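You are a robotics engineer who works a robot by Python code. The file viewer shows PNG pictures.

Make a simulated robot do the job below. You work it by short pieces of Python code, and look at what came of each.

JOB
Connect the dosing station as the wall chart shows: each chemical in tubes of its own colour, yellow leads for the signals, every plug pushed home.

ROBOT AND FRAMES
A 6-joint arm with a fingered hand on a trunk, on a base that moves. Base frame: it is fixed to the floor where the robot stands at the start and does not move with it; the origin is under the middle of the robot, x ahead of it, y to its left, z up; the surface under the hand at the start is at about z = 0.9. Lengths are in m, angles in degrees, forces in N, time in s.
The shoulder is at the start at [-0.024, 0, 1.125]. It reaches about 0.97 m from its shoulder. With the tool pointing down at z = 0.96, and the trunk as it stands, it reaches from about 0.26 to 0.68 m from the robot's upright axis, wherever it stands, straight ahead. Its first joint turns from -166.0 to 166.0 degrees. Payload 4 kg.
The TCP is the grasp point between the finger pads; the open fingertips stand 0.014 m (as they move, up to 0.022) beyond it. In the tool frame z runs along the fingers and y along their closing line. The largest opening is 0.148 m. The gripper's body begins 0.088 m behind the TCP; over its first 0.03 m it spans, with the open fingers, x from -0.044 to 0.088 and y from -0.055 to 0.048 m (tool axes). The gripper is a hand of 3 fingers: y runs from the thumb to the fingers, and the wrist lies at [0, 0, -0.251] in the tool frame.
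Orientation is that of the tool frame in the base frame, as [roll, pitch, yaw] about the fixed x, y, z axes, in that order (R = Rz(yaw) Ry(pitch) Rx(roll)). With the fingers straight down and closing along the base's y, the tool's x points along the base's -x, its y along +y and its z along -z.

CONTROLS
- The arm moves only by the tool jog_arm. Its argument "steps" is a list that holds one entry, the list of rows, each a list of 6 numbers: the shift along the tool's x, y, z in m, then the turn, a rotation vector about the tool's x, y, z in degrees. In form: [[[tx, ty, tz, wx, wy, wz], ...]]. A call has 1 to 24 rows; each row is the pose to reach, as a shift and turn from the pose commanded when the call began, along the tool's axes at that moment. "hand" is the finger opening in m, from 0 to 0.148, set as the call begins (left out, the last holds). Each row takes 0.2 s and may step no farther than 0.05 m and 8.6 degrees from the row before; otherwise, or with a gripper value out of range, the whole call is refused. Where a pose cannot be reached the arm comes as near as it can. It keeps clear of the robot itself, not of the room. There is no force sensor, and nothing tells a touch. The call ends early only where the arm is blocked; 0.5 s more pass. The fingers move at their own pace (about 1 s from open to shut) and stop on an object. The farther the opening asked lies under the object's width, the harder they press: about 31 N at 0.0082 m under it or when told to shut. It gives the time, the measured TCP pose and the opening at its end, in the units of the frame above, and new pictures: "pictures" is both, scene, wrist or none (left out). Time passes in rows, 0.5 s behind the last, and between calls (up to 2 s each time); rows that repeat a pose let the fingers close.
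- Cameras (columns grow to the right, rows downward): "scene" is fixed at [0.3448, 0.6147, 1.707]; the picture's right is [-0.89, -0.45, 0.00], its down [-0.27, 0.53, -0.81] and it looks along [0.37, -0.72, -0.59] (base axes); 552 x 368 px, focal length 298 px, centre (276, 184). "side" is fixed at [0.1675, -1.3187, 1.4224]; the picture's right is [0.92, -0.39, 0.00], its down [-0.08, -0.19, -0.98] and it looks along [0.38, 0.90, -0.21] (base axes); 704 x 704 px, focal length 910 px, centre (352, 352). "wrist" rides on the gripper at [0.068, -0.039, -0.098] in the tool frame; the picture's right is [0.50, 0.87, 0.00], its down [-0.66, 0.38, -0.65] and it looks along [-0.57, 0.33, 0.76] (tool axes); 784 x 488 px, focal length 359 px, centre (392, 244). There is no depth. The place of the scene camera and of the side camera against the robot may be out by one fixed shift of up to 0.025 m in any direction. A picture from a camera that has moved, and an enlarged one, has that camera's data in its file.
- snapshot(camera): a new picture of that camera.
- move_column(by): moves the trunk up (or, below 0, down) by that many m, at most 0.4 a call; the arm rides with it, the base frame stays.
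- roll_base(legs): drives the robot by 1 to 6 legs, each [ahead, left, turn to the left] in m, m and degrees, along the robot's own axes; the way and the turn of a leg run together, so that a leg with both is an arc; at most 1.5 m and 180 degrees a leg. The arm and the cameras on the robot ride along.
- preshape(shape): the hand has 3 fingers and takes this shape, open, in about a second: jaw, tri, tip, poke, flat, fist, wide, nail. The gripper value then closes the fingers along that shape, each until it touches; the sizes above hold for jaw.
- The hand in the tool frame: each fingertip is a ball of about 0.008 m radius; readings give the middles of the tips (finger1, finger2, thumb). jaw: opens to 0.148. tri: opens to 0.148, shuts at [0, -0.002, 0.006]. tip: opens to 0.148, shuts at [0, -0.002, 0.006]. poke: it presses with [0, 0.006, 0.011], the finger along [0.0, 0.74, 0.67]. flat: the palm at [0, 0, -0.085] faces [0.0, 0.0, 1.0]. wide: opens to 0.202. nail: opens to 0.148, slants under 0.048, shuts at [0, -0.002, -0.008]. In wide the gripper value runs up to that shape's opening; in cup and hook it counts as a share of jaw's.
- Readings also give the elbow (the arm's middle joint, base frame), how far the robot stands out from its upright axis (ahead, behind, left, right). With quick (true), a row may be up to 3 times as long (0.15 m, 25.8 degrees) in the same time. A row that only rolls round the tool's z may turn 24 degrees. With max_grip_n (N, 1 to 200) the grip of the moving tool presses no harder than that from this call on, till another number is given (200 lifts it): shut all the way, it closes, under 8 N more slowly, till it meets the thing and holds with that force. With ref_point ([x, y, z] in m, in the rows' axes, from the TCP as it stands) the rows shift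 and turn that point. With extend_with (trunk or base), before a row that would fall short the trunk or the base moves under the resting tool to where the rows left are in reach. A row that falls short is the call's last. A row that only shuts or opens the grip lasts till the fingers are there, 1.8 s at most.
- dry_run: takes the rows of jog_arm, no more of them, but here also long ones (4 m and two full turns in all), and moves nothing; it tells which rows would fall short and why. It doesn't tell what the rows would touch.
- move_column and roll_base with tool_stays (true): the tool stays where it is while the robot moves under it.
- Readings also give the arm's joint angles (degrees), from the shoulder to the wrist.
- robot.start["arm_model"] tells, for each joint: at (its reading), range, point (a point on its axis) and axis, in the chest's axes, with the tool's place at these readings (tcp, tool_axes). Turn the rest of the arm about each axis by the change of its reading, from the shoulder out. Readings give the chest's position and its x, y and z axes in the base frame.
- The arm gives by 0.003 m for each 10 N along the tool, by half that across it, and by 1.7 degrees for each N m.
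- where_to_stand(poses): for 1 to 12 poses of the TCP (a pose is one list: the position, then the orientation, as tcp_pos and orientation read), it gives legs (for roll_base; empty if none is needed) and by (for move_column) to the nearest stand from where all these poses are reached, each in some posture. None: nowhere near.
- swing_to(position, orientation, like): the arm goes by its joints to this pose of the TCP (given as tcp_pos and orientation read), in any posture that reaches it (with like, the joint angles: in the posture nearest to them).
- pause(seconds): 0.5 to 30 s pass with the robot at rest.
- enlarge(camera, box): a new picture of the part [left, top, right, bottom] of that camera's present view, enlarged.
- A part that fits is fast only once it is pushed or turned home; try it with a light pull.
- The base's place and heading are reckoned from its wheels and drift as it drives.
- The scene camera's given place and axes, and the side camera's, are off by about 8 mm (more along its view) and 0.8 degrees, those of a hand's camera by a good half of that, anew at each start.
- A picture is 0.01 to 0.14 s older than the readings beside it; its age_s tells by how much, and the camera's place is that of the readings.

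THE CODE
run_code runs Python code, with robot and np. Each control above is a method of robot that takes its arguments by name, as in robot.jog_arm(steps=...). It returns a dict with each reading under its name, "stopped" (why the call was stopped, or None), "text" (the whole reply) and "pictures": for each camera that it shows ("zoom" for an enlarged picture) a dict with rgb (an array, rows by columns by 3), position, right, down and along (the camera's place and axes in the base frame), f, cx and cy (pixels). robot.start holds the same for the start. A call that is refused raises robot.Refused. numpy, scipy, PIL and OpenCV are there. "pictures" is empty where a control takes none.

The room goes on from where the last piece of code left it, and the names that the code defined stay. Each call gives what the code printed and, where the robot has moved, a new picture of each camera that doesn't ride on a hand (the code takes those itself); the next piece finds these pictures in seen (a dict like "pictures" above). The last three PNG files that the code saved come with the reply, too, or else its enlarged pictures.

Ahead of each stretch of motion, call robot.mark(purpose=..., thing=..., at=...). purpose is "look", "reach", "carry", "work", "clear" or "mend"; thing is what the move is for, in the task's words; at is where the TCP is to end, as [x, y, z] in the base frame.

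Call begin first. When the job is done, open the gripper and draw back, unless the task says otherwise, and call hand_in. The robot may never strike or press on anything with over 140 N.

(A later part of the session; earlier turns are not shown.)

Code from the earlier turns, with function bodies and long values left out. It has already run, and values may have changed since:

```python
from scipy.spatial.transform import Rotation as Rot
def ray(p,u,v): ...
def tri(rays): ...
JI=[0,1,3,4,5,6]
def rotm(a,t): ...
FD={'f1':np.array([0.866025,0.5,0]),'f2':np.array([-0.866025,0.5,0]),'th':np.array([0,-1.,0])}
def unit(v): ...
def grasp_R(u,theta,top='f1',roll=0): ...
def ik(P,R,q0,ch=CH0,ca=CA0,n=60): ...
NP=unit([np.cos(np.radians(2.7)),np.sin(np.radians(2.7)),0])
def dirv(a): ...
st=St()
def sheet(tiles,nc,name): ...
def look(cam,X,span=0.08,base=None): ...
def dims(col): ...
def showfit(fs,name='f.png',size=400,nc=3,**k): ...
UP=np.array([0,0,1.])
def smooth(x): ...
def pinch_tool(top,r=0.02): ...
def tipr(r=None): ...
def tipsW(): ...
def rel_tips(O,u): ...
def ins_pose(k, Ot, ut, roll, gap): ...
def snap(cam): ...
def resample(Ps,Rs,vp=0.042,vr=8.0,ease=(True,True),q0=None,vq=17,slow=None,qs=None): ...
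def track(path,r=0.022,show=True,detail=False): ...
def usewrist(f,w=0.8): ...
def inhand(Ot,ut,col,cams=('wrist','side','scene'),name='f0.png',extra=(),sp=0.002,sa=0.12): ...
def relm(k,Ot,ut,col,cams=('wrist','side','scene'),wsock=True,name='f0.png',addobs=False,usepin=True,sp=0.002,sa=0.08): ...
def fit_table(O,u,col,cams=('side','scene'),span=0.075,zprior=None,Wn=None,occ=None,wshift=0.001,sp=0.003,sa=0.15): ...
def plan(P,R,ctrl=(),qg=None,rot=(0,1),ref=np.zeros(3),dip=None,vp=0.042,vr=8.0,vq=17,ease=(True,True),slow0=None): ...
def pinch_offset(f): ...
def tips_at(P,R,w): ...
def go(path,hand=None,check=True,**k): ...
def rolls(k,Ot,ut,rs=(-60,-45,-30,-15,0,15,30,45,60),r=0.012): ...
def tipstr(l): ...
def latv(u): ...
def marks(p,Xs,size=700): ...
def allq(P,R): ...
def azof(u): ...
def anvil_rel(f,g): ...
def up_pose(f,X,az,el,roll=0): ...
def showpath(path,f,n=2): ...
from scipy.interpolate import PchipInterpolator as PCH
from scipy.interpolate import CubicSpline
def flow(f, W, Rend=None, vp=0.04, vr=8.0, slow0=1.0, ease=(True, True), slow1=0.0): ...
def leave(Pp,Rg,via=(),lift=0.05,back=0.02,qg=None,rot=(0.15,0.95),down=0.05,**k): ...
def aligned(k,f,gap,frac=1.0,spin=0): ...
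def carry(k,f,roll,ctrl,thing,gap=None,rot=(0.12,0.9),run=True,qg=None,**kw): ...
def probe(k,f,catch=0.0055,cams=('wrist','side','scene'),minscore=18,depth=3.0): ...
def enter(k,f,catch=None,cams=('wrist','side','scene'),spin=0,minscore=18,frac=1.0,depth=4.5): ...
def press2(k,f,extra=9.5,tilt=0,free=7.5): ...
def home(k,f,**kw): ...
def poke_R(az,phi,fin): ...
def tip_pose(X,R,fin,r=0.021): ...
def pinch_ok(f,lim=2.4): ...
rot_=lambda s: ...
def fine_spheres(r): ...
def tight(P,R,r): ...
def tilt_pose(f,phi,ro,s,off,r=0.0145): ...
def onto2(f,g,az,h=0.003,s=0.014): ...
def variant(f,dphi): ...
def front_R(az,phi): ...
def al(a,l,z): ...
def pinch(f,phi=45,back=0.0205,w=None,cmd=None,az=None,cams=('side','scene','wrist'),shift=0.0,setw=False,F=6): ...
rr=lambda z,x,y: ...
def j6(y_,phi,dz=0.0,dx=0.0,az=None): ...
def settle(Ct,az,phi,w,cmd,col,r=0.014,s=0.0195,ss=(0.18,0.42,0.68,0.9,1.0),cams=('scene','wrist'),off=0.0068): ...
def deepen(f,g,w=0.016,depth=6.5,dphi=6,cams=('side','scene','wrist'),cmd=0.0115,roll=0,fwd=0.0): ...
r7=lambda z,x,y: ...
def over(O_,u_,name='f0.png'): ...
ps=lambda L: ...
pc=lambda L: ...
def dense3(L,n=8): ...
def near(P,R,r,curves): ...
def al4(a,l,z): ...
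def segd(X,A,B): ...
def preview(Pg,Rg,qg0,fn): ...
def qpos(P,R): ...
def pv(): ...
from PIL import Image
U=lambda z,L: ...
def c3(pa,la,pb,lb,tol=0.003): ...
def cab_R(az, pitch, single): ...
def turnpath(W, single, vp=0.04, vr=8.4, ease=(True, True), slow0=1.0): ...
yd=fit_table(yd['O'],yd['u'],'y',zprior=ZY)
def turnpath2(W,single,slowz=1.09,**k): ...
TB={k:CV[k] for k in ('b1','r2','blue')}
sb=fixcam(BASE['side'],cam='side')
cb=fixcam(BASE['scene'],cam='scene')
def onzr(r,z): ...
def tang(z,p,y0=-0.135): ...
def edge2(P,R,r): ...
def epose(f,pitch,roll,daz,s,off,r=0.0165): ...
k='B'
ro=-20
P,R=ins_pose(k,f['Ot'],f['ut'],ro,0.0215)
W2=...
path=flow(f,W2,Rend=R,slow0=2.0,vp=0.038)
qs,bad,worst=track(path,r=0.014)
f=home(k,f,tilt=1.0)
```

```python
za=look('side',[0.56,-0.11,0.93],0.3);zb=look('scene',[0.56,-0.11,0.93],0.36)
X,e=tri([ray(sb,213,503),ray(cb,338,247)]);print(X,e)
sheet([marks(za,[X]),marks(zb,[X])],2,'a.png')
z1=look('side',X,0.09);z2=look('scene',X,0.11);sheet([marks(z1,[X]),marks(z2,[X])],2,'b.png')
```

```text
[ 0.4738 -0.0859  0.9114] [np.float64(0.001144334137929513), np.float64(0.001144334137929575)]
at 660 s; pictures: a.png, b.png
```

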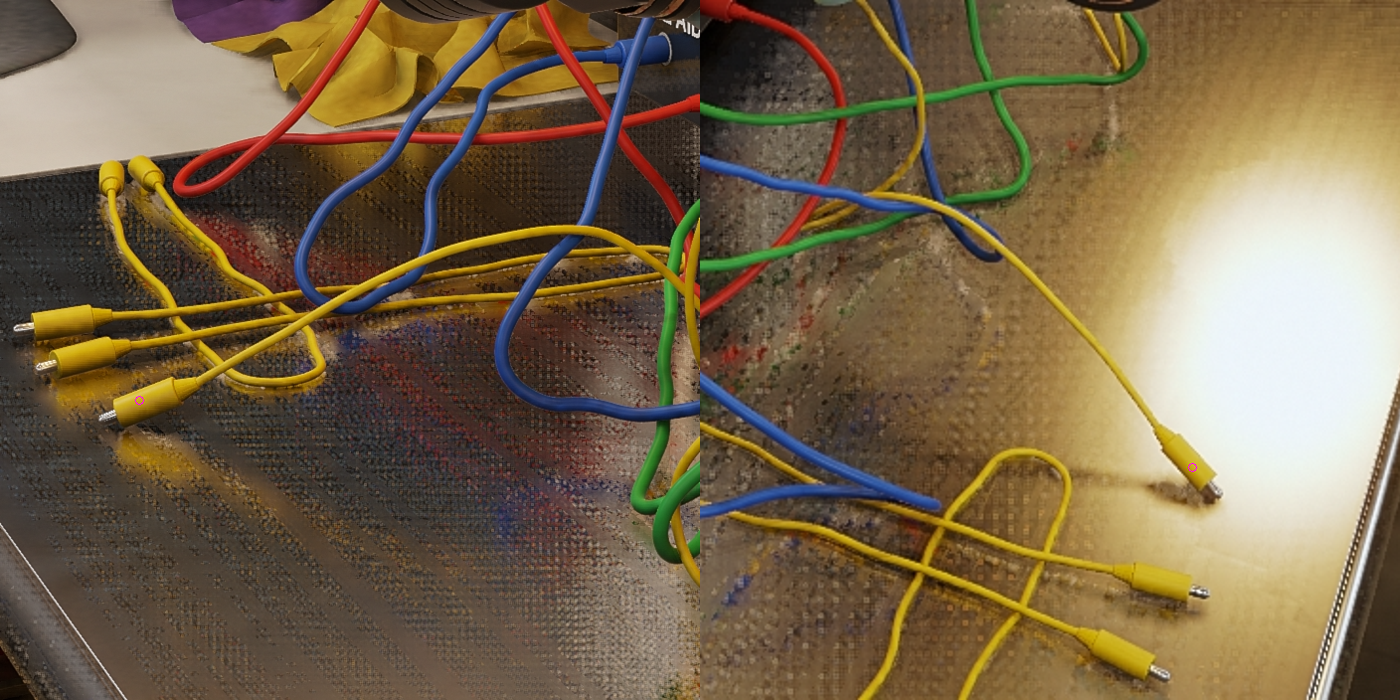

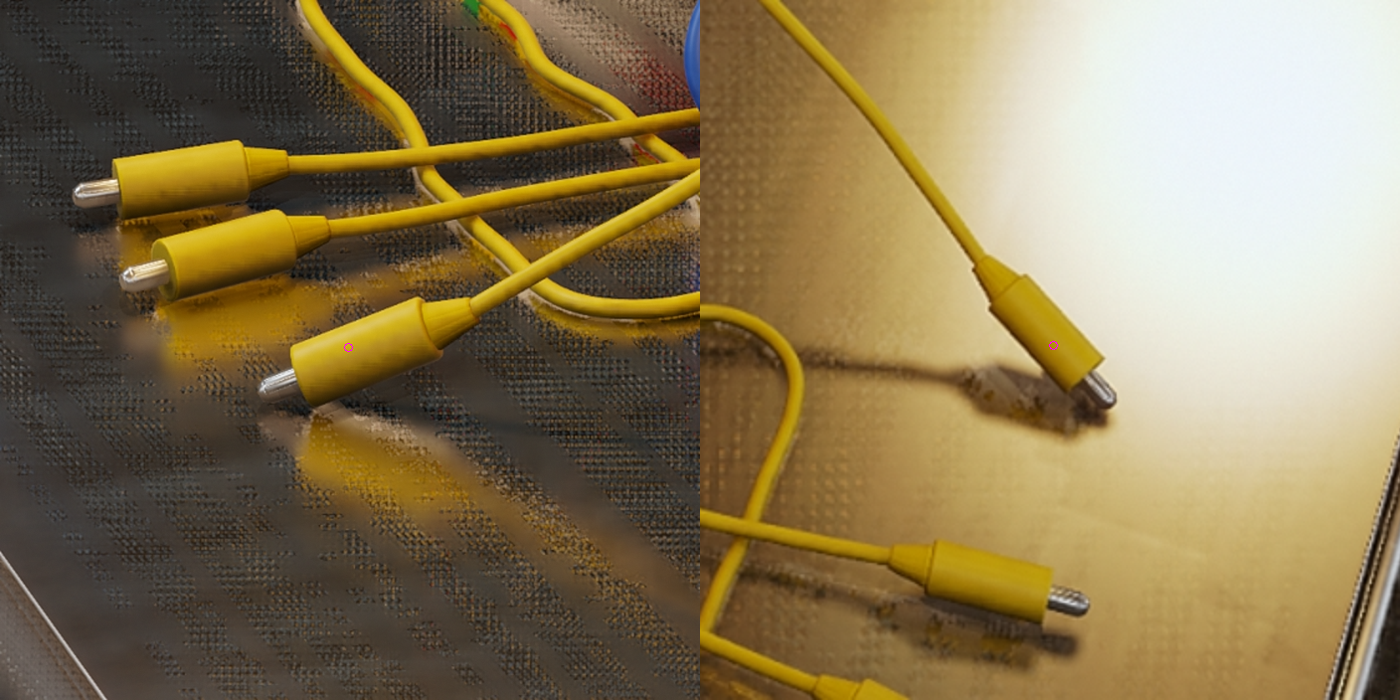

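```python
O,e=tri([r7(z1,300,375),r7(z2,385,373)]);O2,e2=tri([r7(z1,432,323),r7(z2,308,292)])
f0=fit_table(O,unit(O-O2),'y');showfit([f0],'a.png',380,2)
def cpose(f,phi=21,s=0.0200,off=-0.0055,r=0.0145,roll=0):
    R=grasp_R(f['u'],90-phi,'f1',roll);n=rotm(f['u'],np.radians(roll))@unit(UP-f['u']*f['u'][2])
    return f['O']-s*f['u']+off*n-R@pinch_tool('f1',r),R
Pg,Rg=cpose(f0);print(allq(Pg,Rg),np.round(tips_at(Pg,Rg,0.0125),4),np.round(tips_at(Pg,Rg,0.024),4))
st.target='B';Pp=Pg+0.024*UP
path,bad,worst=leave(Pp,Rg,via=[np.array([0.66,-0.15,1.16]),np.array([0.50,-0.09,1.08])],lift=0.04,back=0.015,qg=qpos(Pp,Rg),rot=(0.12,0.95),vr=8.45)
for i in range(0,len(path),2): print(path[i][0],np.round(st.planq[i][JI]),np.round(path[i][1][:,2],2),np.round(path[i][0]-0.251*path[i][1][:,2],2),near(*path[i],0.02,TB))
```

```text
fit [ 0.4652 -0.0847  0.9062] [-0.8733  0.3104 -0.3756] az 160.4 el -22.1 [('side', 58, 0.07), ('scene', 48, 0.16)] shift mm [ 0.02 -0.01  0.02  0.05]
  score 83
[[2, 50, 76, 13, 93, -108]] [[ 0.4705 -0.0867  0.9246]
 [ 0.4888 -0.0798  0.9086]
 [ 0.4804 -0.1035  0.9086]] [[ 0.4669 -0.0853  0.9288]
 [ 0.4923 -0.0757  0.9065]
 [ 0.4806 -0.1089  0.9065]]
 rows 26 q end [   2.   47.   76.   13.   95. -107.] min|J6| 39 bad [] clear {'panel': (0.0052, 'f1tip', 0), 'table': (0.0204, 'f2tip', 25)}
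[ 0.8204 -0.1823  1.0876] [  9.  35.  96. 155.  39. -69.] [ 0.97  0.12 -0.21] [ 0.58 -0.21  1.14] []
[ 0.8048 -0.1916  1.1064] [ 11.  33.  98. 150.  41. -70.] [ 0.97  0.14 -0.2 ] [ 0.56 -0.23  1.16] []
[ 0.7837 -0.1909  1.1162] [ 15.  31. 100. 136.  46. -73.] [ 0.95  0.27 -0.19] [ 0.55 -0.26  1.16] []
[ 0.7504 -0.1832  1.1219] [ 18.  29. 102. 121.  52. -77.] [ 0.89  0.41 -0.21] [ 0.53 -0.29  1.17] []
[ 0.7073 -0.1694  1.1209] [ 21.  26. 104. 106.  58. -81.] [ 0.79  0.55 -0.27] [ 0.51 -0.31  1.19] []
[ 0.6591 -0.1523  1.1121] [ 24.  25. 105.  92.  64. -85.] [ 0.65  0.68 -0.35] [ 0.5  -0.32  1.2 ] []
[ 0.612  -0.135   1.0961] [ 24.  24. 105.  78.  69. -89.] [ 0.46  0.77 -0.44] [ 0.5  -0.33  1.21] []
[ 0.5709 -0.1199  1.0747] [ 23.  25. 102.  65.  74. -93.] [ 0.24  0.81 -0.53] [ 0.51 -0.32  1.21] []
[ 0.5382 -0.1082  1.0506] [ 21.  28.  98.  53.  79. -96.] [ 0.01  0.8  -0.6 ] [ 0.53 -0.31  1.2 ] []
[ 0.5141 -0.1     1.0253] [ 17.  32.  93.  42.  83. -99.] [-0.21  0.73 -0.65] [ 0.57 -0.28  1.19] []
[ 0.4977 -0.0948  1.    ] [  12.   36.   87.   31.   87. -102.] [-0.42  0.59 -0.69] [ 0.6  -0.24  1.17] []
[ 0.4883 -0.0922  0.9756] [   6.   41.   81.   20.   92. -105.] [-0.58  0.4  -0.71] [ 0.63 -0.19  1.15] []
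[ 0.4845 -0.0915  0.9542] [   2.   45.   77.   13.   95. -107.] [-0.68  0.24 -0.69] [ 0.65 -0.15  1.13] []
at 660 s; pictures: a.png
```

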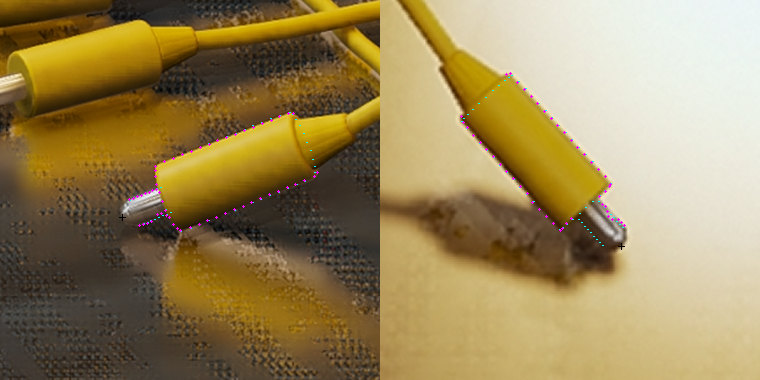

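```python
robot.mark(purpose='reach',thing='yellow lead plug for PUMP 3 CTRL',at=list(map(float,Pg)))
go(path[:16],hand=0.024,max_grip_n=15);st.target=None
f1_=fit_table(f0['O'],f0['u'],'y',sp=0.004,sa=0.12);showfit([f1_],'a.png',380,2)
if f1_['score']>55 and np.linalg.norm(f1_['O']-f0['O'])<0.012:
    Pg,Rg=cpose(f1_);Pp=Pg+0.024*UP
    path=plan(Pp,Rg,ctrl=[Pp+0.04*UP],qg=qpos(Pp,Rg),rot=(0,0.95),vr=8.45,ease=(False,True));qs,bad,worst=track(path,r=0.02);assert not bad
    go(path);Wn=snap('wrist')
    f=fit_table(f1_['O'],f1_['u'],'y',cams=('side','scene','wrist'),Wn=Wn,sp=0.0015,sa=0.06);showfit([f],'f0.png',420,3);Image.fromarray(Wn['rgb']).save('c.png')
```

```text
t 663.4 tcp [ 0.5528 -0.1152  1.0661] err mm [-0.6 -1.5  3.2] deg 0.35 w 0.0229 q [ 22.4  26.1 100.4  58.5  77.2 -94.4]
 fit [ 0.4651 -0.0847  0.9062] [-0.876   0.3086 -0.3708] az 160.6 el -21.8 [('side', 58, 0.11), ('scene', 48, 0.16)] shift mm [ 0.   -0.   -0.01  0.02]
  score 85
 rows 10 q end [   2.   47.   76.   13.   95. -107.] min|J6| 79 bad [] clear {'table': (0.021, 'f2tip', 9)}
 t 665.8 tcp [ 0.4843 -0.0912  0.94  ] err mm [ 0.3  0.2 -1.9] deg 0.29 w 0.0229 q [   2.2   47.6   75.9   13.    94.9 -107. ]
 fit [ 0.4652 -0.0845  0.9062] [-0.8728  0.3177 -0.3705] az 160.0 el -21.7 [('side', 48, 0.05), ('scene', 43, 0.09), ('wrist', 31, 0.04)] shift mm [ 0.01 -0.01 -0.02  0.05 -0.02 -0.07]
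  score 106
at 666 s; pictures: scene, side, a.png, f0.png, c.png
```

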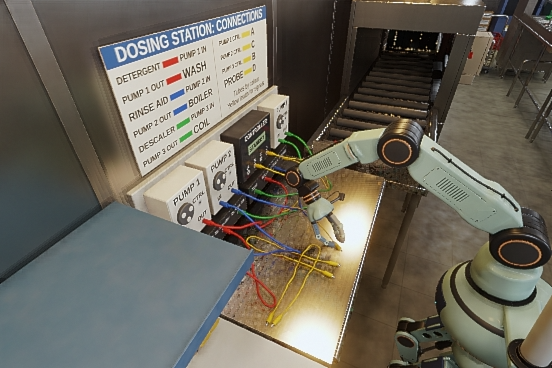

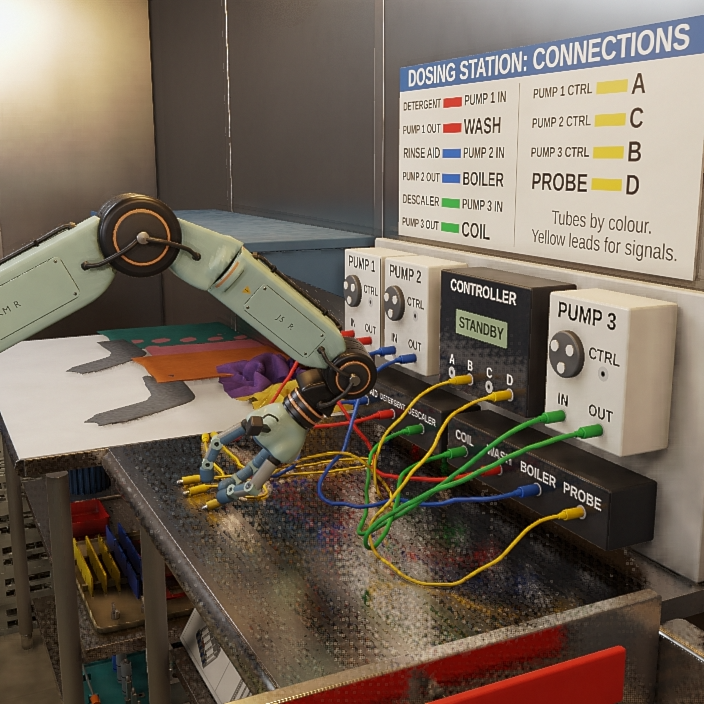

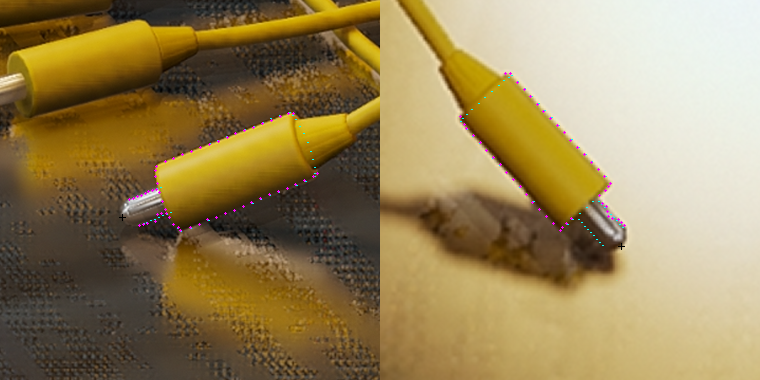

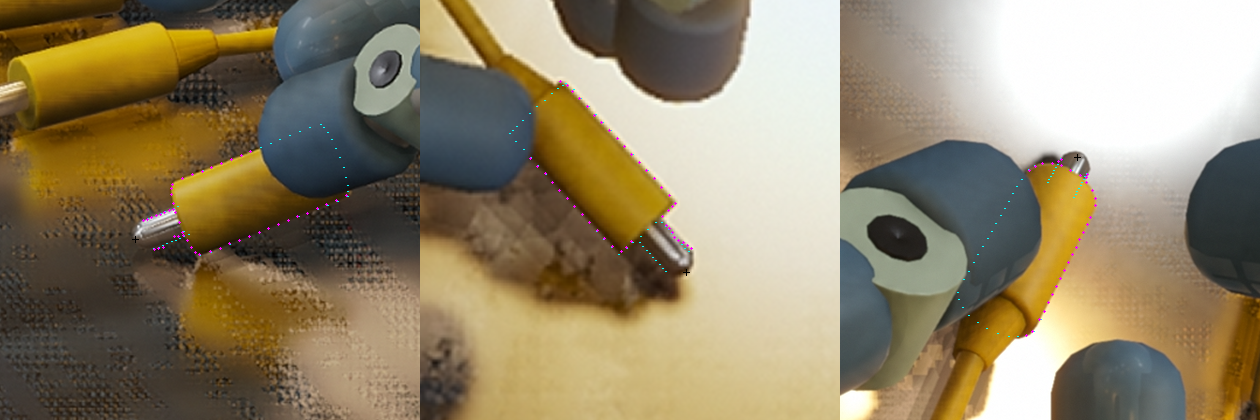

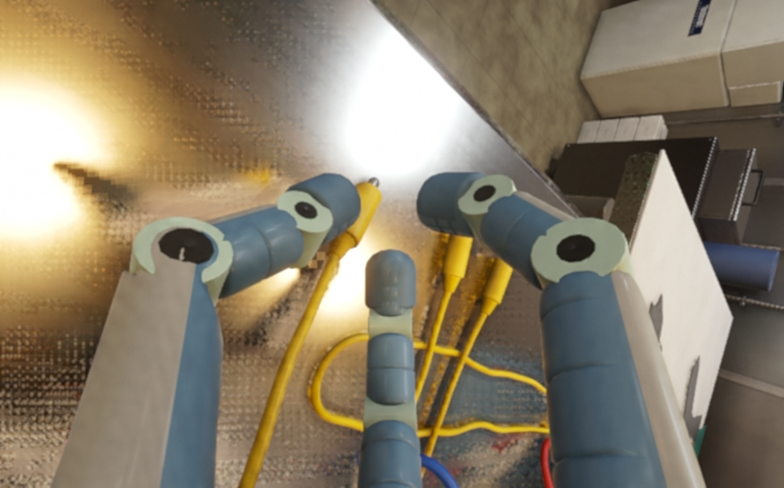

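```python
def cage2(f,phi=21,s=0.0205,off=-0.0055,zmin=0.9090,w=0.023,cams=('side','scene','wrist'),cmd=0.0095):
    Pg,Rg=cpose(f,phi,s,off);lt=latv(dirv(azof(f['u'])))
    zo=tips_at(Pg,Rg,w)[1:,2].min();Po=Pg+max(0,zmin+0.0006-zo)*UP
    go(plan(Po,Rg,vp=0.013,ease=(False,True)))
    T=tipsW();C=(T[1]+T[2])/2;Ct=tips_at(Po,Rg,w)[1:].mean(0);d=np.clip(Ct-C,-0.003,0.003);print(' open',rel_tips(f['O'],f['u']),np.round(d*1e3,1),np.round(T[:,2],4))
    zc=tips_at(Pg,Rg,0.0125)[1:,2].min();D=d+(Pg-Po)+max(0,zmin-0.0006-zc)*UP;P0=st.P.copy();R0=st.R.copy()
    go([(P0+a*D,R0) for a in (0.5,0.85,1.0,1.0)],hand=cmd,max_grip_n=6);print(tipstr(st.r),np.round(tipsW()[:,2],4))
    g=inhand(st.R.T@(f['O']-st.P),st.R.T@f['u'],f['col'],cams=cams,name='f0.png');print(pinch_offset(g));return g
usewrist(f,0.6);f=cage2(f)
```

```text
t 666.6 tcp [ 0.4847 -0.0906  0.9213] err mm [0.1 1.  0.3] deg 0.37 w 0.0229 q [   2.2   49.5   75.4   13.    93.5 -107.2]
 open [[-11.3, -1.3, 23.0], [-22.6, -18.6, -4.9], [-22.5, 16.5, -4.9]] [-0.2 -1.1 -0.4] [0.9318 0.91   0.91  ]
 t 667.6 tcp [ 0.4846 -0.0921  0.9179] err mm [ 0.2 -0.5 -0.1] deg 0.04 w 0.0145 q [   2.3   49.8   75.6   12.9   93.1 -107.4]
f1 r  8.8 t -0.5 z  3.9 | f2 r 14.0 t -1.0 z  6.8 | th r 14.1 t  0.2 z  4.8 [0.9217 0.9087 0.9096]
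 fit [ 0.4622 -0.0851  0.9065] [-0.9529  0.2784 -0.1202] az 163.7 el -6.9 [('side', 43, 0.08), ('scene', 37, 0.08), ('wrist', 25, 0.13)] shift mm [ 0.4  -0.11 -0.46  0.31  0.03 -0.12]
 in hand [0.007  0.0029 0.0249] [0.5332 0.2393 0.8115] phi 35.8 tips [[-16.3, 0.3, 13.4], [-23.4, -12.2, -0.6], [-24.0, 12.8, 0.2]] score 75
(np.float64(-0.20341868869212099), np.float64(-23.734505430148065))
at 668 s; pictures: scene, side, f0.png
```

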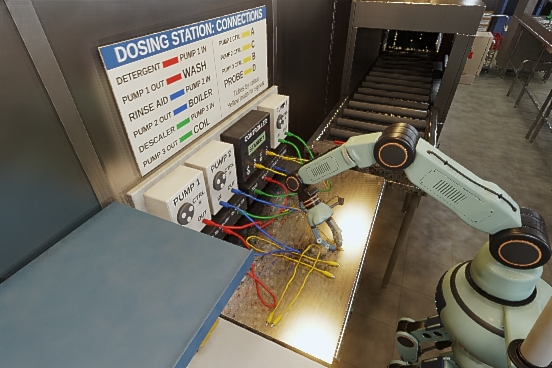

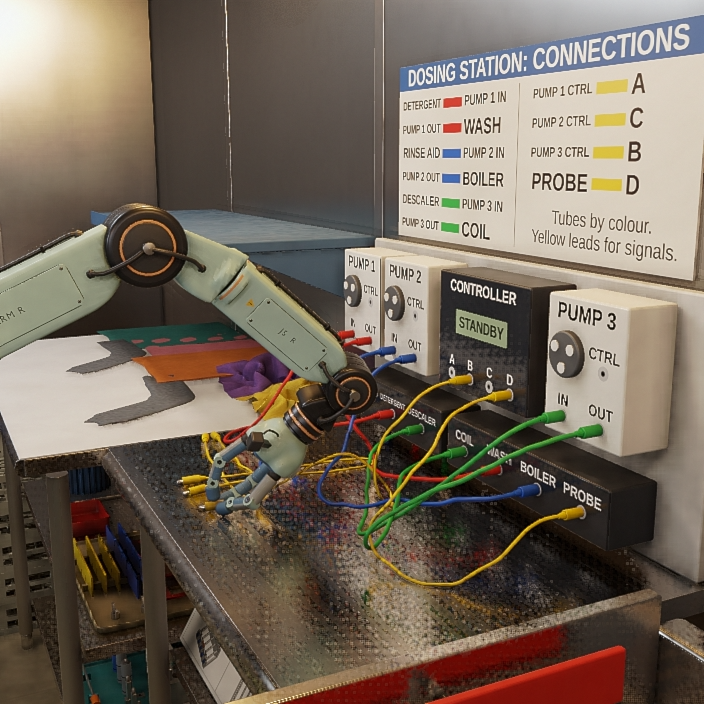

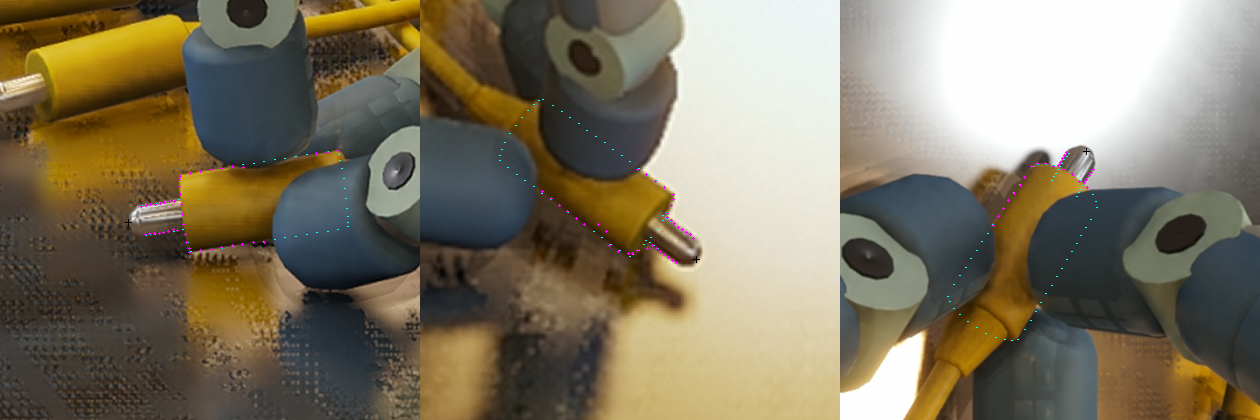

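```python
g=fit_table(yd['O'],yd['u'],'y',zprior=(0.9068,0.0005,0.04),sp=0.002,sa=0.08);print(g['O'],azof(g['u']));assert g['score']>45
back=-pinch_offset(f)[1]*1e-3
R=up_pose(f,[0,0,0],186,-5,0)[1];C=g['O']-0.009*dirv(azof(g['u']));C[2]=0.9005+0.0195+0.004;P=C-R@(f['Ot']-back*f['ut'])
path=plan(P,R,ctrl=[st.P+0.04*UP,P+0.02*UP],qg=qpos(P,R),vp=0.035,rot=(0.1,0.9));qs,bad,worst=track(path,r=0.014)
assert not bad
robot.mark(purpose='carry',thing='yellow lead plug: rest it on another plug for a deeper grip',at=list(map(float,P)))
go(path);print(tipstr(st.r),np.round(tipsW()[:,2],4))
f=inhand(f['Ot'],f['ut'],'y',name='f1.png');print(pinch_offset(f),'anvil rel',anvil_rel(f,g),'pitch',np.degrees(np.arcsin(-st.R[2,2])))
```

```text
fit [ 0.453  -0.018   0.9066] [-0.9821 -0.1821 -0.0484] az -169.5 el -2.8 [('side', 35, 0.04), ('scene', 57, 0.1)] shift mm [ 0.01 -0.02  0.03 -0.  ]
  score 53
[ 0.453  -0.018   0.9066] -169.4972405764633
 rows 6 q end [ -12.   50.   73.    4.   98. -108.] min|J6| 93 bad [] clear {'table': (0.0114, 'thtip', 0)}
 t 669.2 tcp [ 0.4622 -0.0165  0.932 ] err mm [ 0.2 -0.4 -0.5] deg 0.38 w 0.0144 q [ -12.3   49.9   73.8    3.8   97.6 -108.1]
f1 r  9.1 t -1.0 z  4.2 | f2 r 14.0 t -1.0 z  6.8 | th r 14.1 t  0.2 z  4.8 [0.9362 0.922  0.9247]
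 fit [ 0.4392 -0.0186  0.92  ] [-0.9895 -0.0662 -0.1283] az -176.2 el -7.4 [('wrist', 25, 0.06), ('side', 37, 0.07), ('scene', 36, 0.07)] shift mm [ 0.   -0.03  0.01 -0.07 -0.2   0.13]
 in hand [0.0054 0.0028 0.0253] [0.4915 0.2566 0.8322] phi 33.7 tips [[-15.9, -0.1, 14.3], [-22.5, -12.4, -0.9], [-24.0, 12.5, 1.6]] score 65
(np.float64(0.37349185297609955), np.float64(-23.22444829502065)) anvil rel [-9.2  0.7  3.  -6.7] pitch 40.9927894839836
at 669 s; pictures: scene, side, f1.png
```

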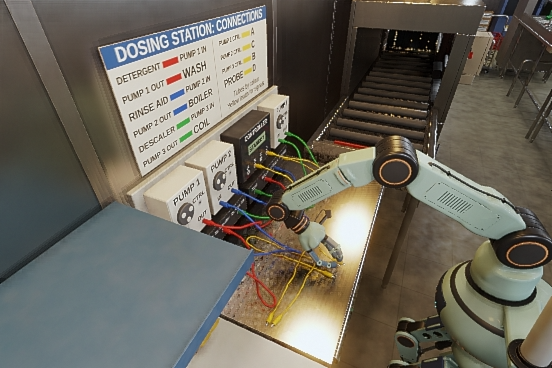

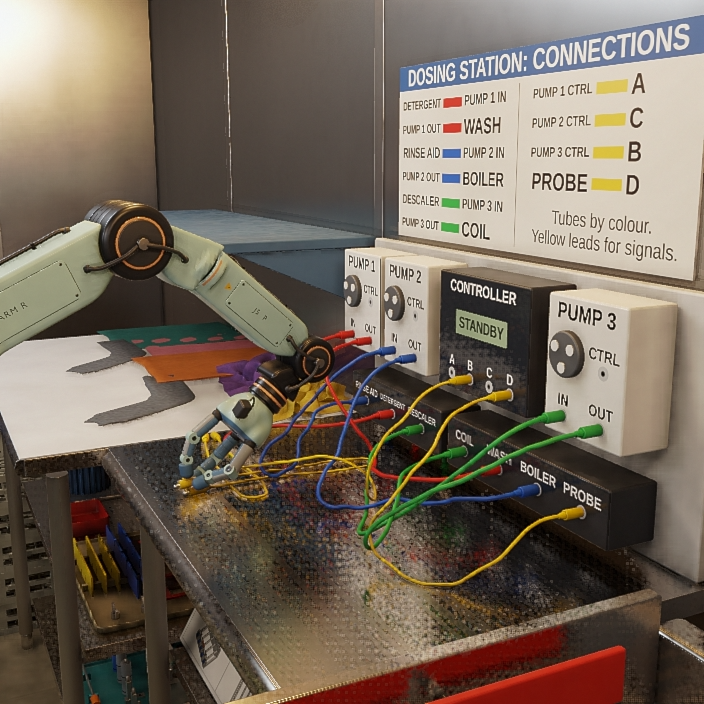

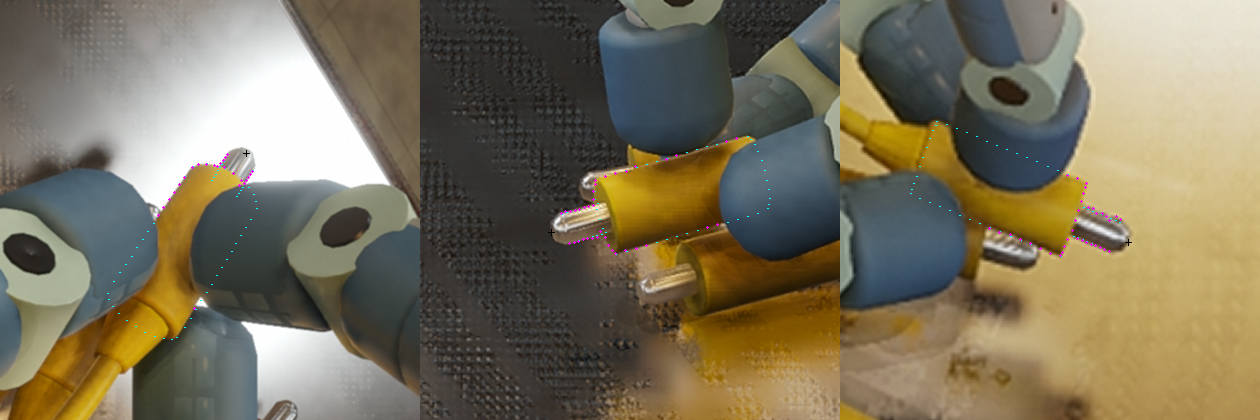

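```python
robot.mark(purpose='reach',thing='yellow lead plug (deeper grip)',at=list(map(float,st.P-0.012*UP)))
f=deepen(f,g,w=0.0175,depth=8.6,dphi=12,cmd=0.0095,fwd=3.0)
```

```text
q end [ -11.9   59.9   62.4    5.   110.8 -108.3]
f1 r 13.6 t -1.4 z  4.5 | f2 r 15.2 t -1.1 z  5.6 | th r 15.0 t -0.9 z  5.3 0.0158 670.6
f1 r 13.6 t -1.4 z  4.5 | f2 r 12.5 t -1.4 z  5.7 | th r 11.3 t  0.0 z  4.7 0.0123 671.4 [0.9315 0.9137 0.9153]
 fit [ 0.4356 -0.0124  0.9158] [-0.9748  0.083  -0.2068] az 175.1 el -11.9 [('side', 37, 0.06), ('scene', 39, 0.17), ('wrist', 8, 0.06)] shift mm [ 0.06  0.21 -0.1  -0.14  0.04 -0.  ]
 in hand [0.0042 0.007  0.0244] [0.1856 0.2801 0.9419] phi 19.6 tips [[-17.6, 2.1, 12.3], [-20.2, -10.4, -6.4], [-24.5, 10.5, -5.7]] score 66
(np.float64(-5.950641860494247), np.float64(-22.320532419382193)) anvil rel [ -4.9  -2.9   0.4 344.6]
at 671 s; pictures: scene, side, f1.png
```

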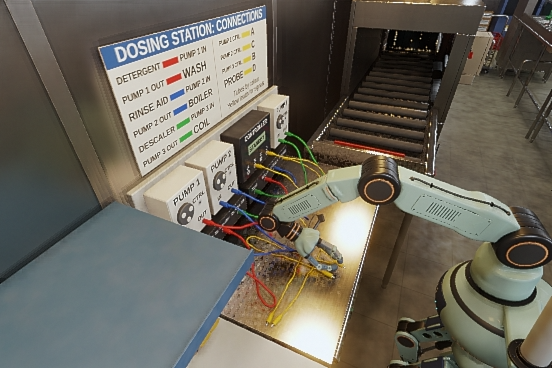

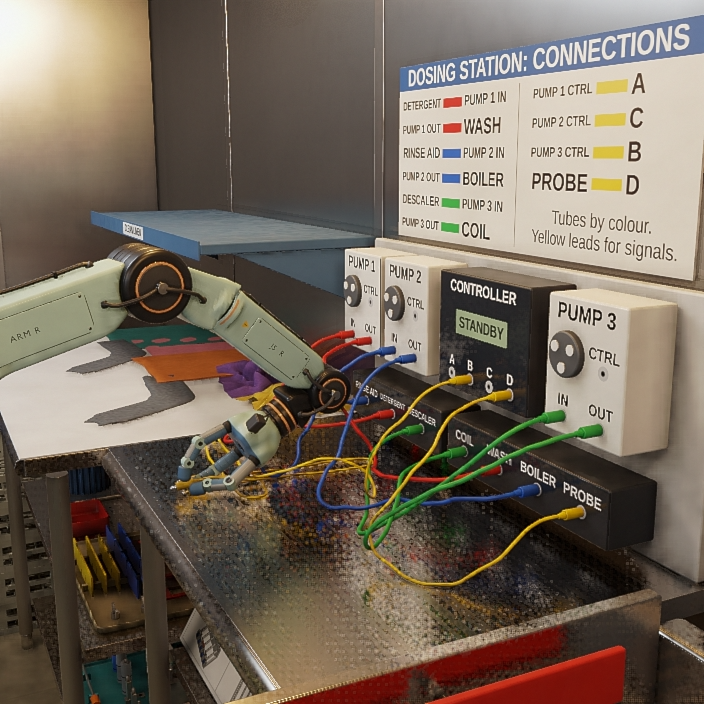

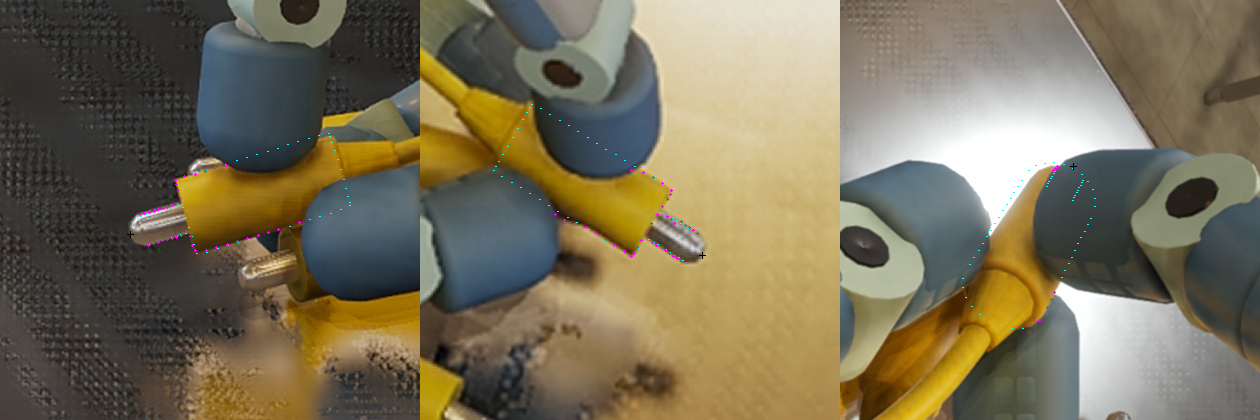

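```python
f=inhand(f['Ot'],f['ut'],'y',name='f1.png');print(pinch_offset(f))
k='P3C';st.target=k;rolls(k,f['Ot'],f['ut'],rs=(-45,-30,-15,0,15,30,45))
for ro in (-30,-15,0,15,30):
    P,R=ins_pose(k,f['Ot'],f['ut'],ro,-0.01);print(ro,allq(P,R),'f1',np.round(R@FD['f1'],2),'cam',np.round(R@np.array([0.068,-0.039,-0.098]),3))
```

```text
fit [ 0.4356 -0.0124  0.9158] [-0.9744  0.0862 -0.2075] az 174.9 el -12.0 [('wrist', 8, 0.05), ('side', 37, 0.07), ('scene', 39, 0.12)] shift mm [ 0.04 -0.01  0.07  0.17 -0.11 -0.12]
 in hand [0.0042 0.0071 0.0244] [0.1835 0.2825 0.9416] phi 19.7 tips [[-17.6, 2.1, 12.3], [-20.1, -10.4, -6.5], [-24.5, 10.5, -5.7]] score 70
(np.float64(-6.005782182585167), np.float64(-22.309906628976805))
now [ -12.    59.8   62.6    5.1  110.8 -108.3]
-45 [ 37  55  45  90  53 -20] {'panel': (0.007, 'f1tip'), 'headP3I': (0.0172, 'thtip')}
-30 [ 36  52  50  87  47 -34] {'panel': (0.007, 'f1tip'), 'headP3I': (0.0187, 'thtip')}
-15 [ 34  48  55  87  41 -49] {'panel': (0.007, 'f1tip')}
0 [ 33  45  60  91  35 -67] {'panel': (0.007, 'f1tip')}
15 [ 31  43  64  99  28 -88] {'panel': (0.007, 'f1tip'), 'headP3I': (0.0165, 'f1dip')}
30 [  29   42   69  113   24 -117] {'panel': (0.007, 'f1tip'), 'headP3I': (0.01, 'f1dip')}
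45 [  28   41   72  133   23 -150] {'panel': (0.007, 'f1tip'), 'headP3I': (0.0057, 'f1dip')}
-30 [[35, 54, 46, 86, 47, -31], [35, 54, 46, -94, -47, 149]] f1 [ 0.3  -0.01  0.95] cam [-0.093  0.045  0.071]
-15 [[34, 50, 51, 85, 41, -46], [34, 50, 51, -95, -41, 134]] f1 [0.29 0.24 0.93] cam [-0.094  0.061  0.056]
0 [[32, 47, 56, 88, 34, -64], [32, 47, 56, -92, -34, 116]] f1 [0.28 0.47 0.84] cam [-0.095  0.074  0.037]
15 [[31, 45, 61, 96, 28, -85], [31, 45, 61, -84, -28, 95]] f1 [0.27 0.67 0.69] cam [-0.095  0.081  0.016]
30 [[29, 43, 66, 111, 23, -114], [29, 43, 66, -69, -23, 66]] f1 [0.26 0.83 0.5 ] cam [-0.095  0.082 -0.007]
at 671 s; pictures: f1.png
```

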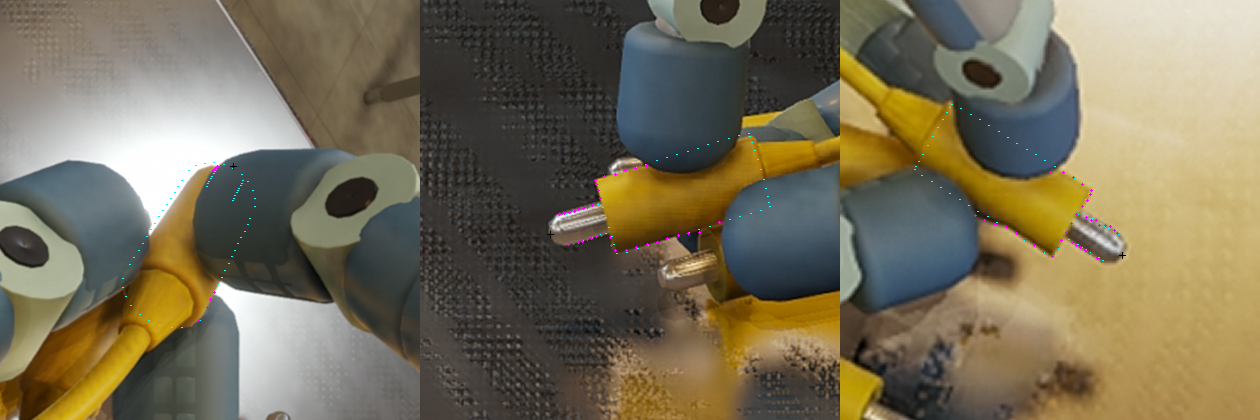

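```python
def roll_of(f):
    u=st.R@f['ut'];R0=up_pose(f,[0,0,0],azof(u),np.degrees(np.arcsin(u[2])),0)[1];return float(np.degrees(Rot.from_matrix(st.R@R0.T).as_rotvec())@u)
r0=roll_of(f);print(r0)
def flow2(f,W,Rend=None,vp=0.04,vr=8.4,slow0=1.0,ease=(True,True),slow1=0.0):
    u0=st.R@f['ut'];a0=azof(u0);e0=np.degrees(np.arcsin(u0[2]));a0=a0+360*np.round((W[0][3]-a0)/360)
    K=np.array([list(st.P)+[a0,e0,roll_of(f)]]+[list(w)+[0]*(6-len(w)) for w in W],float)
    t=np.r_[0,np.cumsum(np.linalg.norm(np.diff(K[:,:3],axis=0),axis=1)**0.75+1e-3)];t/=t[-1];ss=np.linspace(0,1,201)
    Ps=list(CubicSpline(t,K[:,:3],bc_type='natural')(ss));A=PCH(t,K[:,3:])(ss)
    Rs=[up_pose(f,[0,0,0],*a)[1] for a in A]
    d1=np.zeros(3) if Rend is None else Rot.from_matrix(Rs[-1].T@Rend).as_rotvec()
    Rs=[r@Rot.from_rotvec(d1*smooth(max(0,2*s-1))).as_matrix() for r,s in zip(Rs,ss)]
    q=st.q.copy();qs=[]
    for P,R in zip(Ps,Rs):
        q,e=ik(P,R,q,st.ch,st.ca,30);qs.append(q.copy())
        if e>1e-3: print('ik err',P,e)
    slow=[1+slow0*max(0,1-np.linalg.norm(p-Ps[0])/0.04)+slow1*max(0,1-np.linalg.norm(p-Ps[-1])/0.06) for p in Ps]
    return resample(Ps,Rs,vp,vr,ease,qs=qs,slow=slow)
ro=-12;P,R=ins_pose(k,f['Ot'],f['ut'],ro,0.0215)
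W=[(0.45,-0.02,0.975,172,-14,r0),(0.45,-0.055,1.08,143,-14,r0),(0.485,-0.135,1.19,103,-8,20),(0.565,-0.26,1.25,60,0,16),(0.69,-0.39,1.22,24,3,13),tuple(P)+(2.9,0,-ro)]
path=flow2(f,W,Rend=R,slow0=1.0,vp=0.044,vr=8.5);qs,bad,worst=track(path,r=0.014);showpath(path,f);print(np.round(np.max(qs,0)))
print([np.round(P_-0.251*R_[:,2],2).tolist() for P_,R_ in path[::3]])
```

```text
28.617554263732867
 rows 26 q end [ 35.  44.  62.  91.  41. -57.] min|J6| 41 bad [] clear {'table': (0.0119, 'f2tip', 0), 'tubeP2I': (0.0224, 'wrist', 0), 'tubeP2O': (0.0138, 'wrist', 0), 'panel': (0.0279, 'f1tip', 25)}
0 [ 0.4583 -0.0152  0.9314] [ -12.   58.   64.    5.  110. -108.] az 175 el -13 f1 up 0.87
2 [ 0.4482 -0.0234  0.9916] [ -10.   49.   71.    8.  111. -105.] az 170 el -14 f1 up 0.85
4 [ 0.4472 -0.0412  1.0482] [ -3.  41.  76.  17. 112. -97.] az 153 el -14 f1 up 0.85
6 [ 0.4531 -0.0655  1.1004] [  5.  35.  79.  26. 113. -90.] az 137 el -14 f1 up 0.86
8 [ 0.4655 -0.0963  1.148 ] [ 14.  30.  82.  36. 113. -86.] az 120 el -11 f1 up 0.87
10 [ 0.4838 -0.1327  1.1879] [ 23.  26.  83.  46. 112. -82.] az 104 el -8 f1 up 0.89
12 [ 0.5079 -0.1752  1.2196] [ 31.  24.  84.  55. 110. -76.] az 88 el -5 f1 up 0.91
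14 [ 0.5376 -0.2218  1.2412] [ 38.  23.  84.  64. 105. -71.] az 72 el -2 f1 up 0.92
16 [ 0.5774 -0.276   1.2512] [ 42.  24.  84.  73.  96. -68.] az 55 el 0 f1 up 0.93
18 [ 0.6283 -0.3342  1.2442] [ 44.  26.  84.  80.  83. -66.] az 39 el 2 f1 up 0.94
20 [ 0.6885 -0.3888  1.2207] [ 43.  30.  81.  88.  69. -66.] az 24 el 3 f1 up 0.93
22 [ 0.7529 -0.4318  1.1864] [ 39.  36.  74.  93.  53. -64.] az 12 el 2 f1 up 0.93
24 [ 0.8025 -0.4586  1.1569] [ 36.  43.  65.  92.  43. -59.] az 4 el 0 f1 up 0.92
25 [ 0.8124 -0.4637  1.1509] [ 35.  44.  62.  91.  41. -57.] az 3 el 0 f1 up 0.92
[ 44.  58.   0.  84.  93. 113. -57.]
[[0.68, 0.01, 1.06], [0.66, -0.06, 1.15], [0.63, -0.18, 1.23], [0.59, -0.31, 1.29], [0.53, -0.4, 1.32], [0.47, -0.47, 1.33], [0.46, -0.5, 1.32], [0.5, -0.5, 1.28], [0.57, -0.49, 1.24]]
at 671 s; pictures: none, as the robot has not moved
```

```python
robot.mark(purpose='carry',thing='yellow lead plug to PUMP 3 CTRL',at=list(map(float,ins_pose(k,f['Ot'],f['ut'],ro,0)[0])))
go(path[:15]);print(tipstr(st.r),st.r['width'])
if min(tipr().values())>0.0095:
    go(path[15:]);print(tipstr(st.r))
    f=relm(k,f['Ot'],f['ut'],'y',sp=0.003,sa=0.2);print(pinch_offset(f))
else: f=inhand(f['Ot'],f['ut'],'y',sp=0.003,sa=0.2)
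```

```text
t 674.9 tcp [ 0.536  -0.2219  1.2394] err mm [-1.7 -0.1 -1.8] deg 0.1 w 0.0113 q [ 38.1  23.1  84.9  64.3 104.6 -71.9]
f1 r 12.6 t -0.8 z  4.2 | f2 r 12.4 t  0.2 z  6.3 | th r 11.3 t  0.0 z  4.7 0.0113
 t 677.7 tcp [ 0.8145 -0.4633  1.1513] err mm [2.  0.5 0.4] deg 0.41 w 0.0103 q [ 35.2  44.7  61.8  91.4  41.4 -57.3]
f1 r 12.6 t -0.8 z  4.2 | f2 r 12.4 t  0.2 z  6.3 | th r 12.1 t  0.0 z  5.7
 sock P3C off mm [-0.73  3.18]
 wrist socket rejected
 fit [ 0.8424 -0.4617  1.148 ] [ 0.9954  0.0698 -0.0658] az 4.0 el -3.8 [('wrist', 13, 0.04), ('side', 23, 0.04), ('scene', 34, 0.09)] shift mm [ 0.31 -1.22  0.04  0.    0.28  0.06]
 front face rel mm [-17.21   0.73  -2.35] pin tip [-7.73  0.92 -2.98] yaw 1.1 pitch -3.8 phi 15.5 tips [[-21.2, 4.7, 11.9], [-22.3, -11.1, -3.6], [-25.4, 9.2, -8.2]] score 58
(np.float64(-5.8399587273709), np.float64(-23.829234841978533))
at 678 s; pictures: scene, side, f0.png
```

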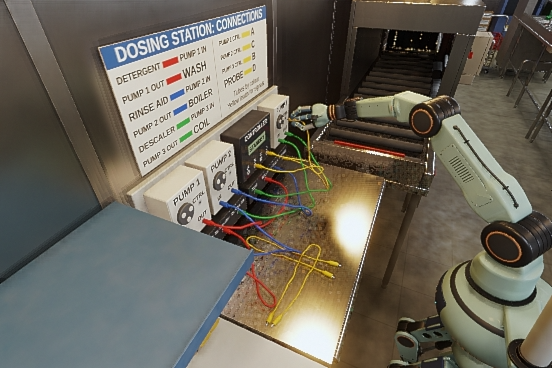

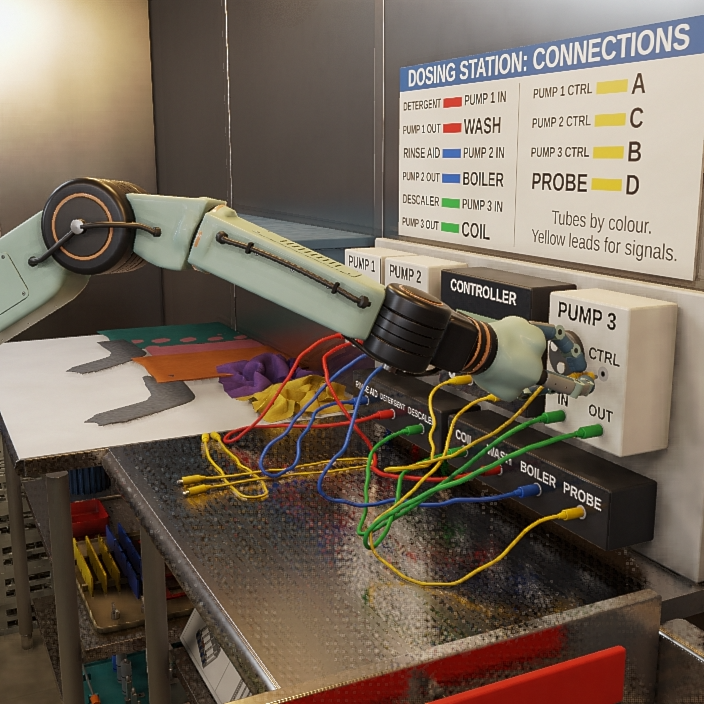

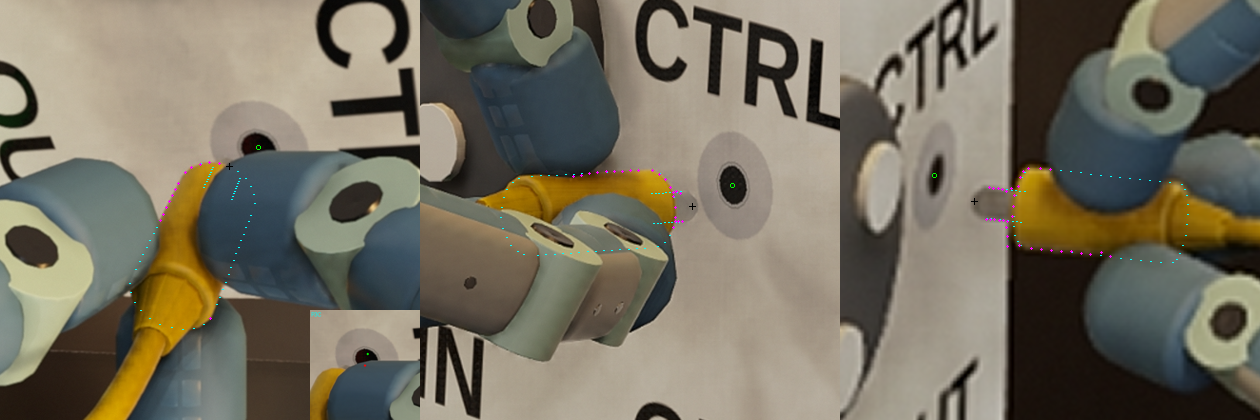

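```python
def enter2(k,f,cams=('wrist','side','scene'),minscore=18,depth=3.5,wsock=False,gap=0.003):
    col=f['col'];Lp=dims(col)['Lp']
    for it in range(3):
        P,R=aligned(k,f,Lp+gap)
        go(plan(P,R,vp=0.01,vr=6,ease=(False,False)))
        f=relm(k,f['Ot'],f['ut'],col,cams=cams,wsock=wsock,sp=0.002,sa=0.1);print(tipstr(st.r),pinch_offset(f));f['in']=False
        if f['score']<minscore: return f
        if np.degrees(np.arccos(f['u']@NP))<4.5 and np.linalg.norm(f['tip'][1:])<3.5: break
    else: return f
    return probe(k,f,None,cams,minscore,depth)
robot.mark(purpose='work',thing='yellow lead plug into PUMP 3 CTRL',at=list(map(float,aligned(k,f,0.0)[0])))
f=enter2(k,f);print(f['in'])
```

```text
t 678.4 tcp [ 0.8185 -0.4632  1.1516] err mm [-0.5  0.1 -0.2] deg 0.33 w 0.0099 q [ 34.8  44.8  64.2 100.3  41.  -65.2]
 fit [ 0.8469 -0.4629  1.1503] [0.9997 0.0145 0.0204] az 0.8 el 1.2 [('wrist', 16, 0.04), ('side', 28, 0.03), ('scene', 35, 0.09)] shift mm [ 0.15 -1.1   0.04 -0.    0.26  0.07]
 front face rel mm [-12.77  -0.7   -0.07] pin tip [-3.28 -1.03  0.12] yaw -2.0 pitch 1.2 phi 17.3 tips [[-21.3, 4.7, 12.2], [-22.3, -11.2, -3.3], [-25.7, 10.0, -8.7]] score 65
f1 r 12.6 t -0.8 z  4.2 | f2 r 12.4 t  0.2 z  6.3 | th r 13.2 t  0.1 z  6.4 (np.float64(-5.797146154975285), np.float64(-23.98808623882782))
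 t 679.6 tcp [ 0.8245 -0.4618  1.1531] err mm [-0.7 -0.   1.6] deg 0.08 w 0.0103 q [ 34.4  45.5  62.5  99.3  40.5 -63.8]
 fit [ 0.8514 -0.4619  1.1505] [ 0.9996  0.0027 -0.028 ] az 0.2 el -1.6 [('wrist', 14, 0.06), ('side', 27, 0.04), ('scene', 35, 0.07)] shift mm [-0.17 -0.44  0.01 -0.01  0.11 -0.  ]
 front face rel mm [-8.24  0.07  0.2 ] pin tip [ 1.25 -0.38 -0.06] yaw -2.7 pitch -1.6 phi 14.9 tips [[-20.5, 4.8, 12.4], [-20.6, -12.4, -4.2], [-23.9, 10.0, -8.7]] score 70
f1 r 12.6 t -0.8 z  4.2 | f2 r 13.9 t  0.9 z  6.3 | th r 13.2 t  0.1 z  6.4 (np.float64(-6.4140050228995165), np.float64(-22.254098461328596))
True
at 680 s; pictures: scene, side, f0.png, f1.png
```

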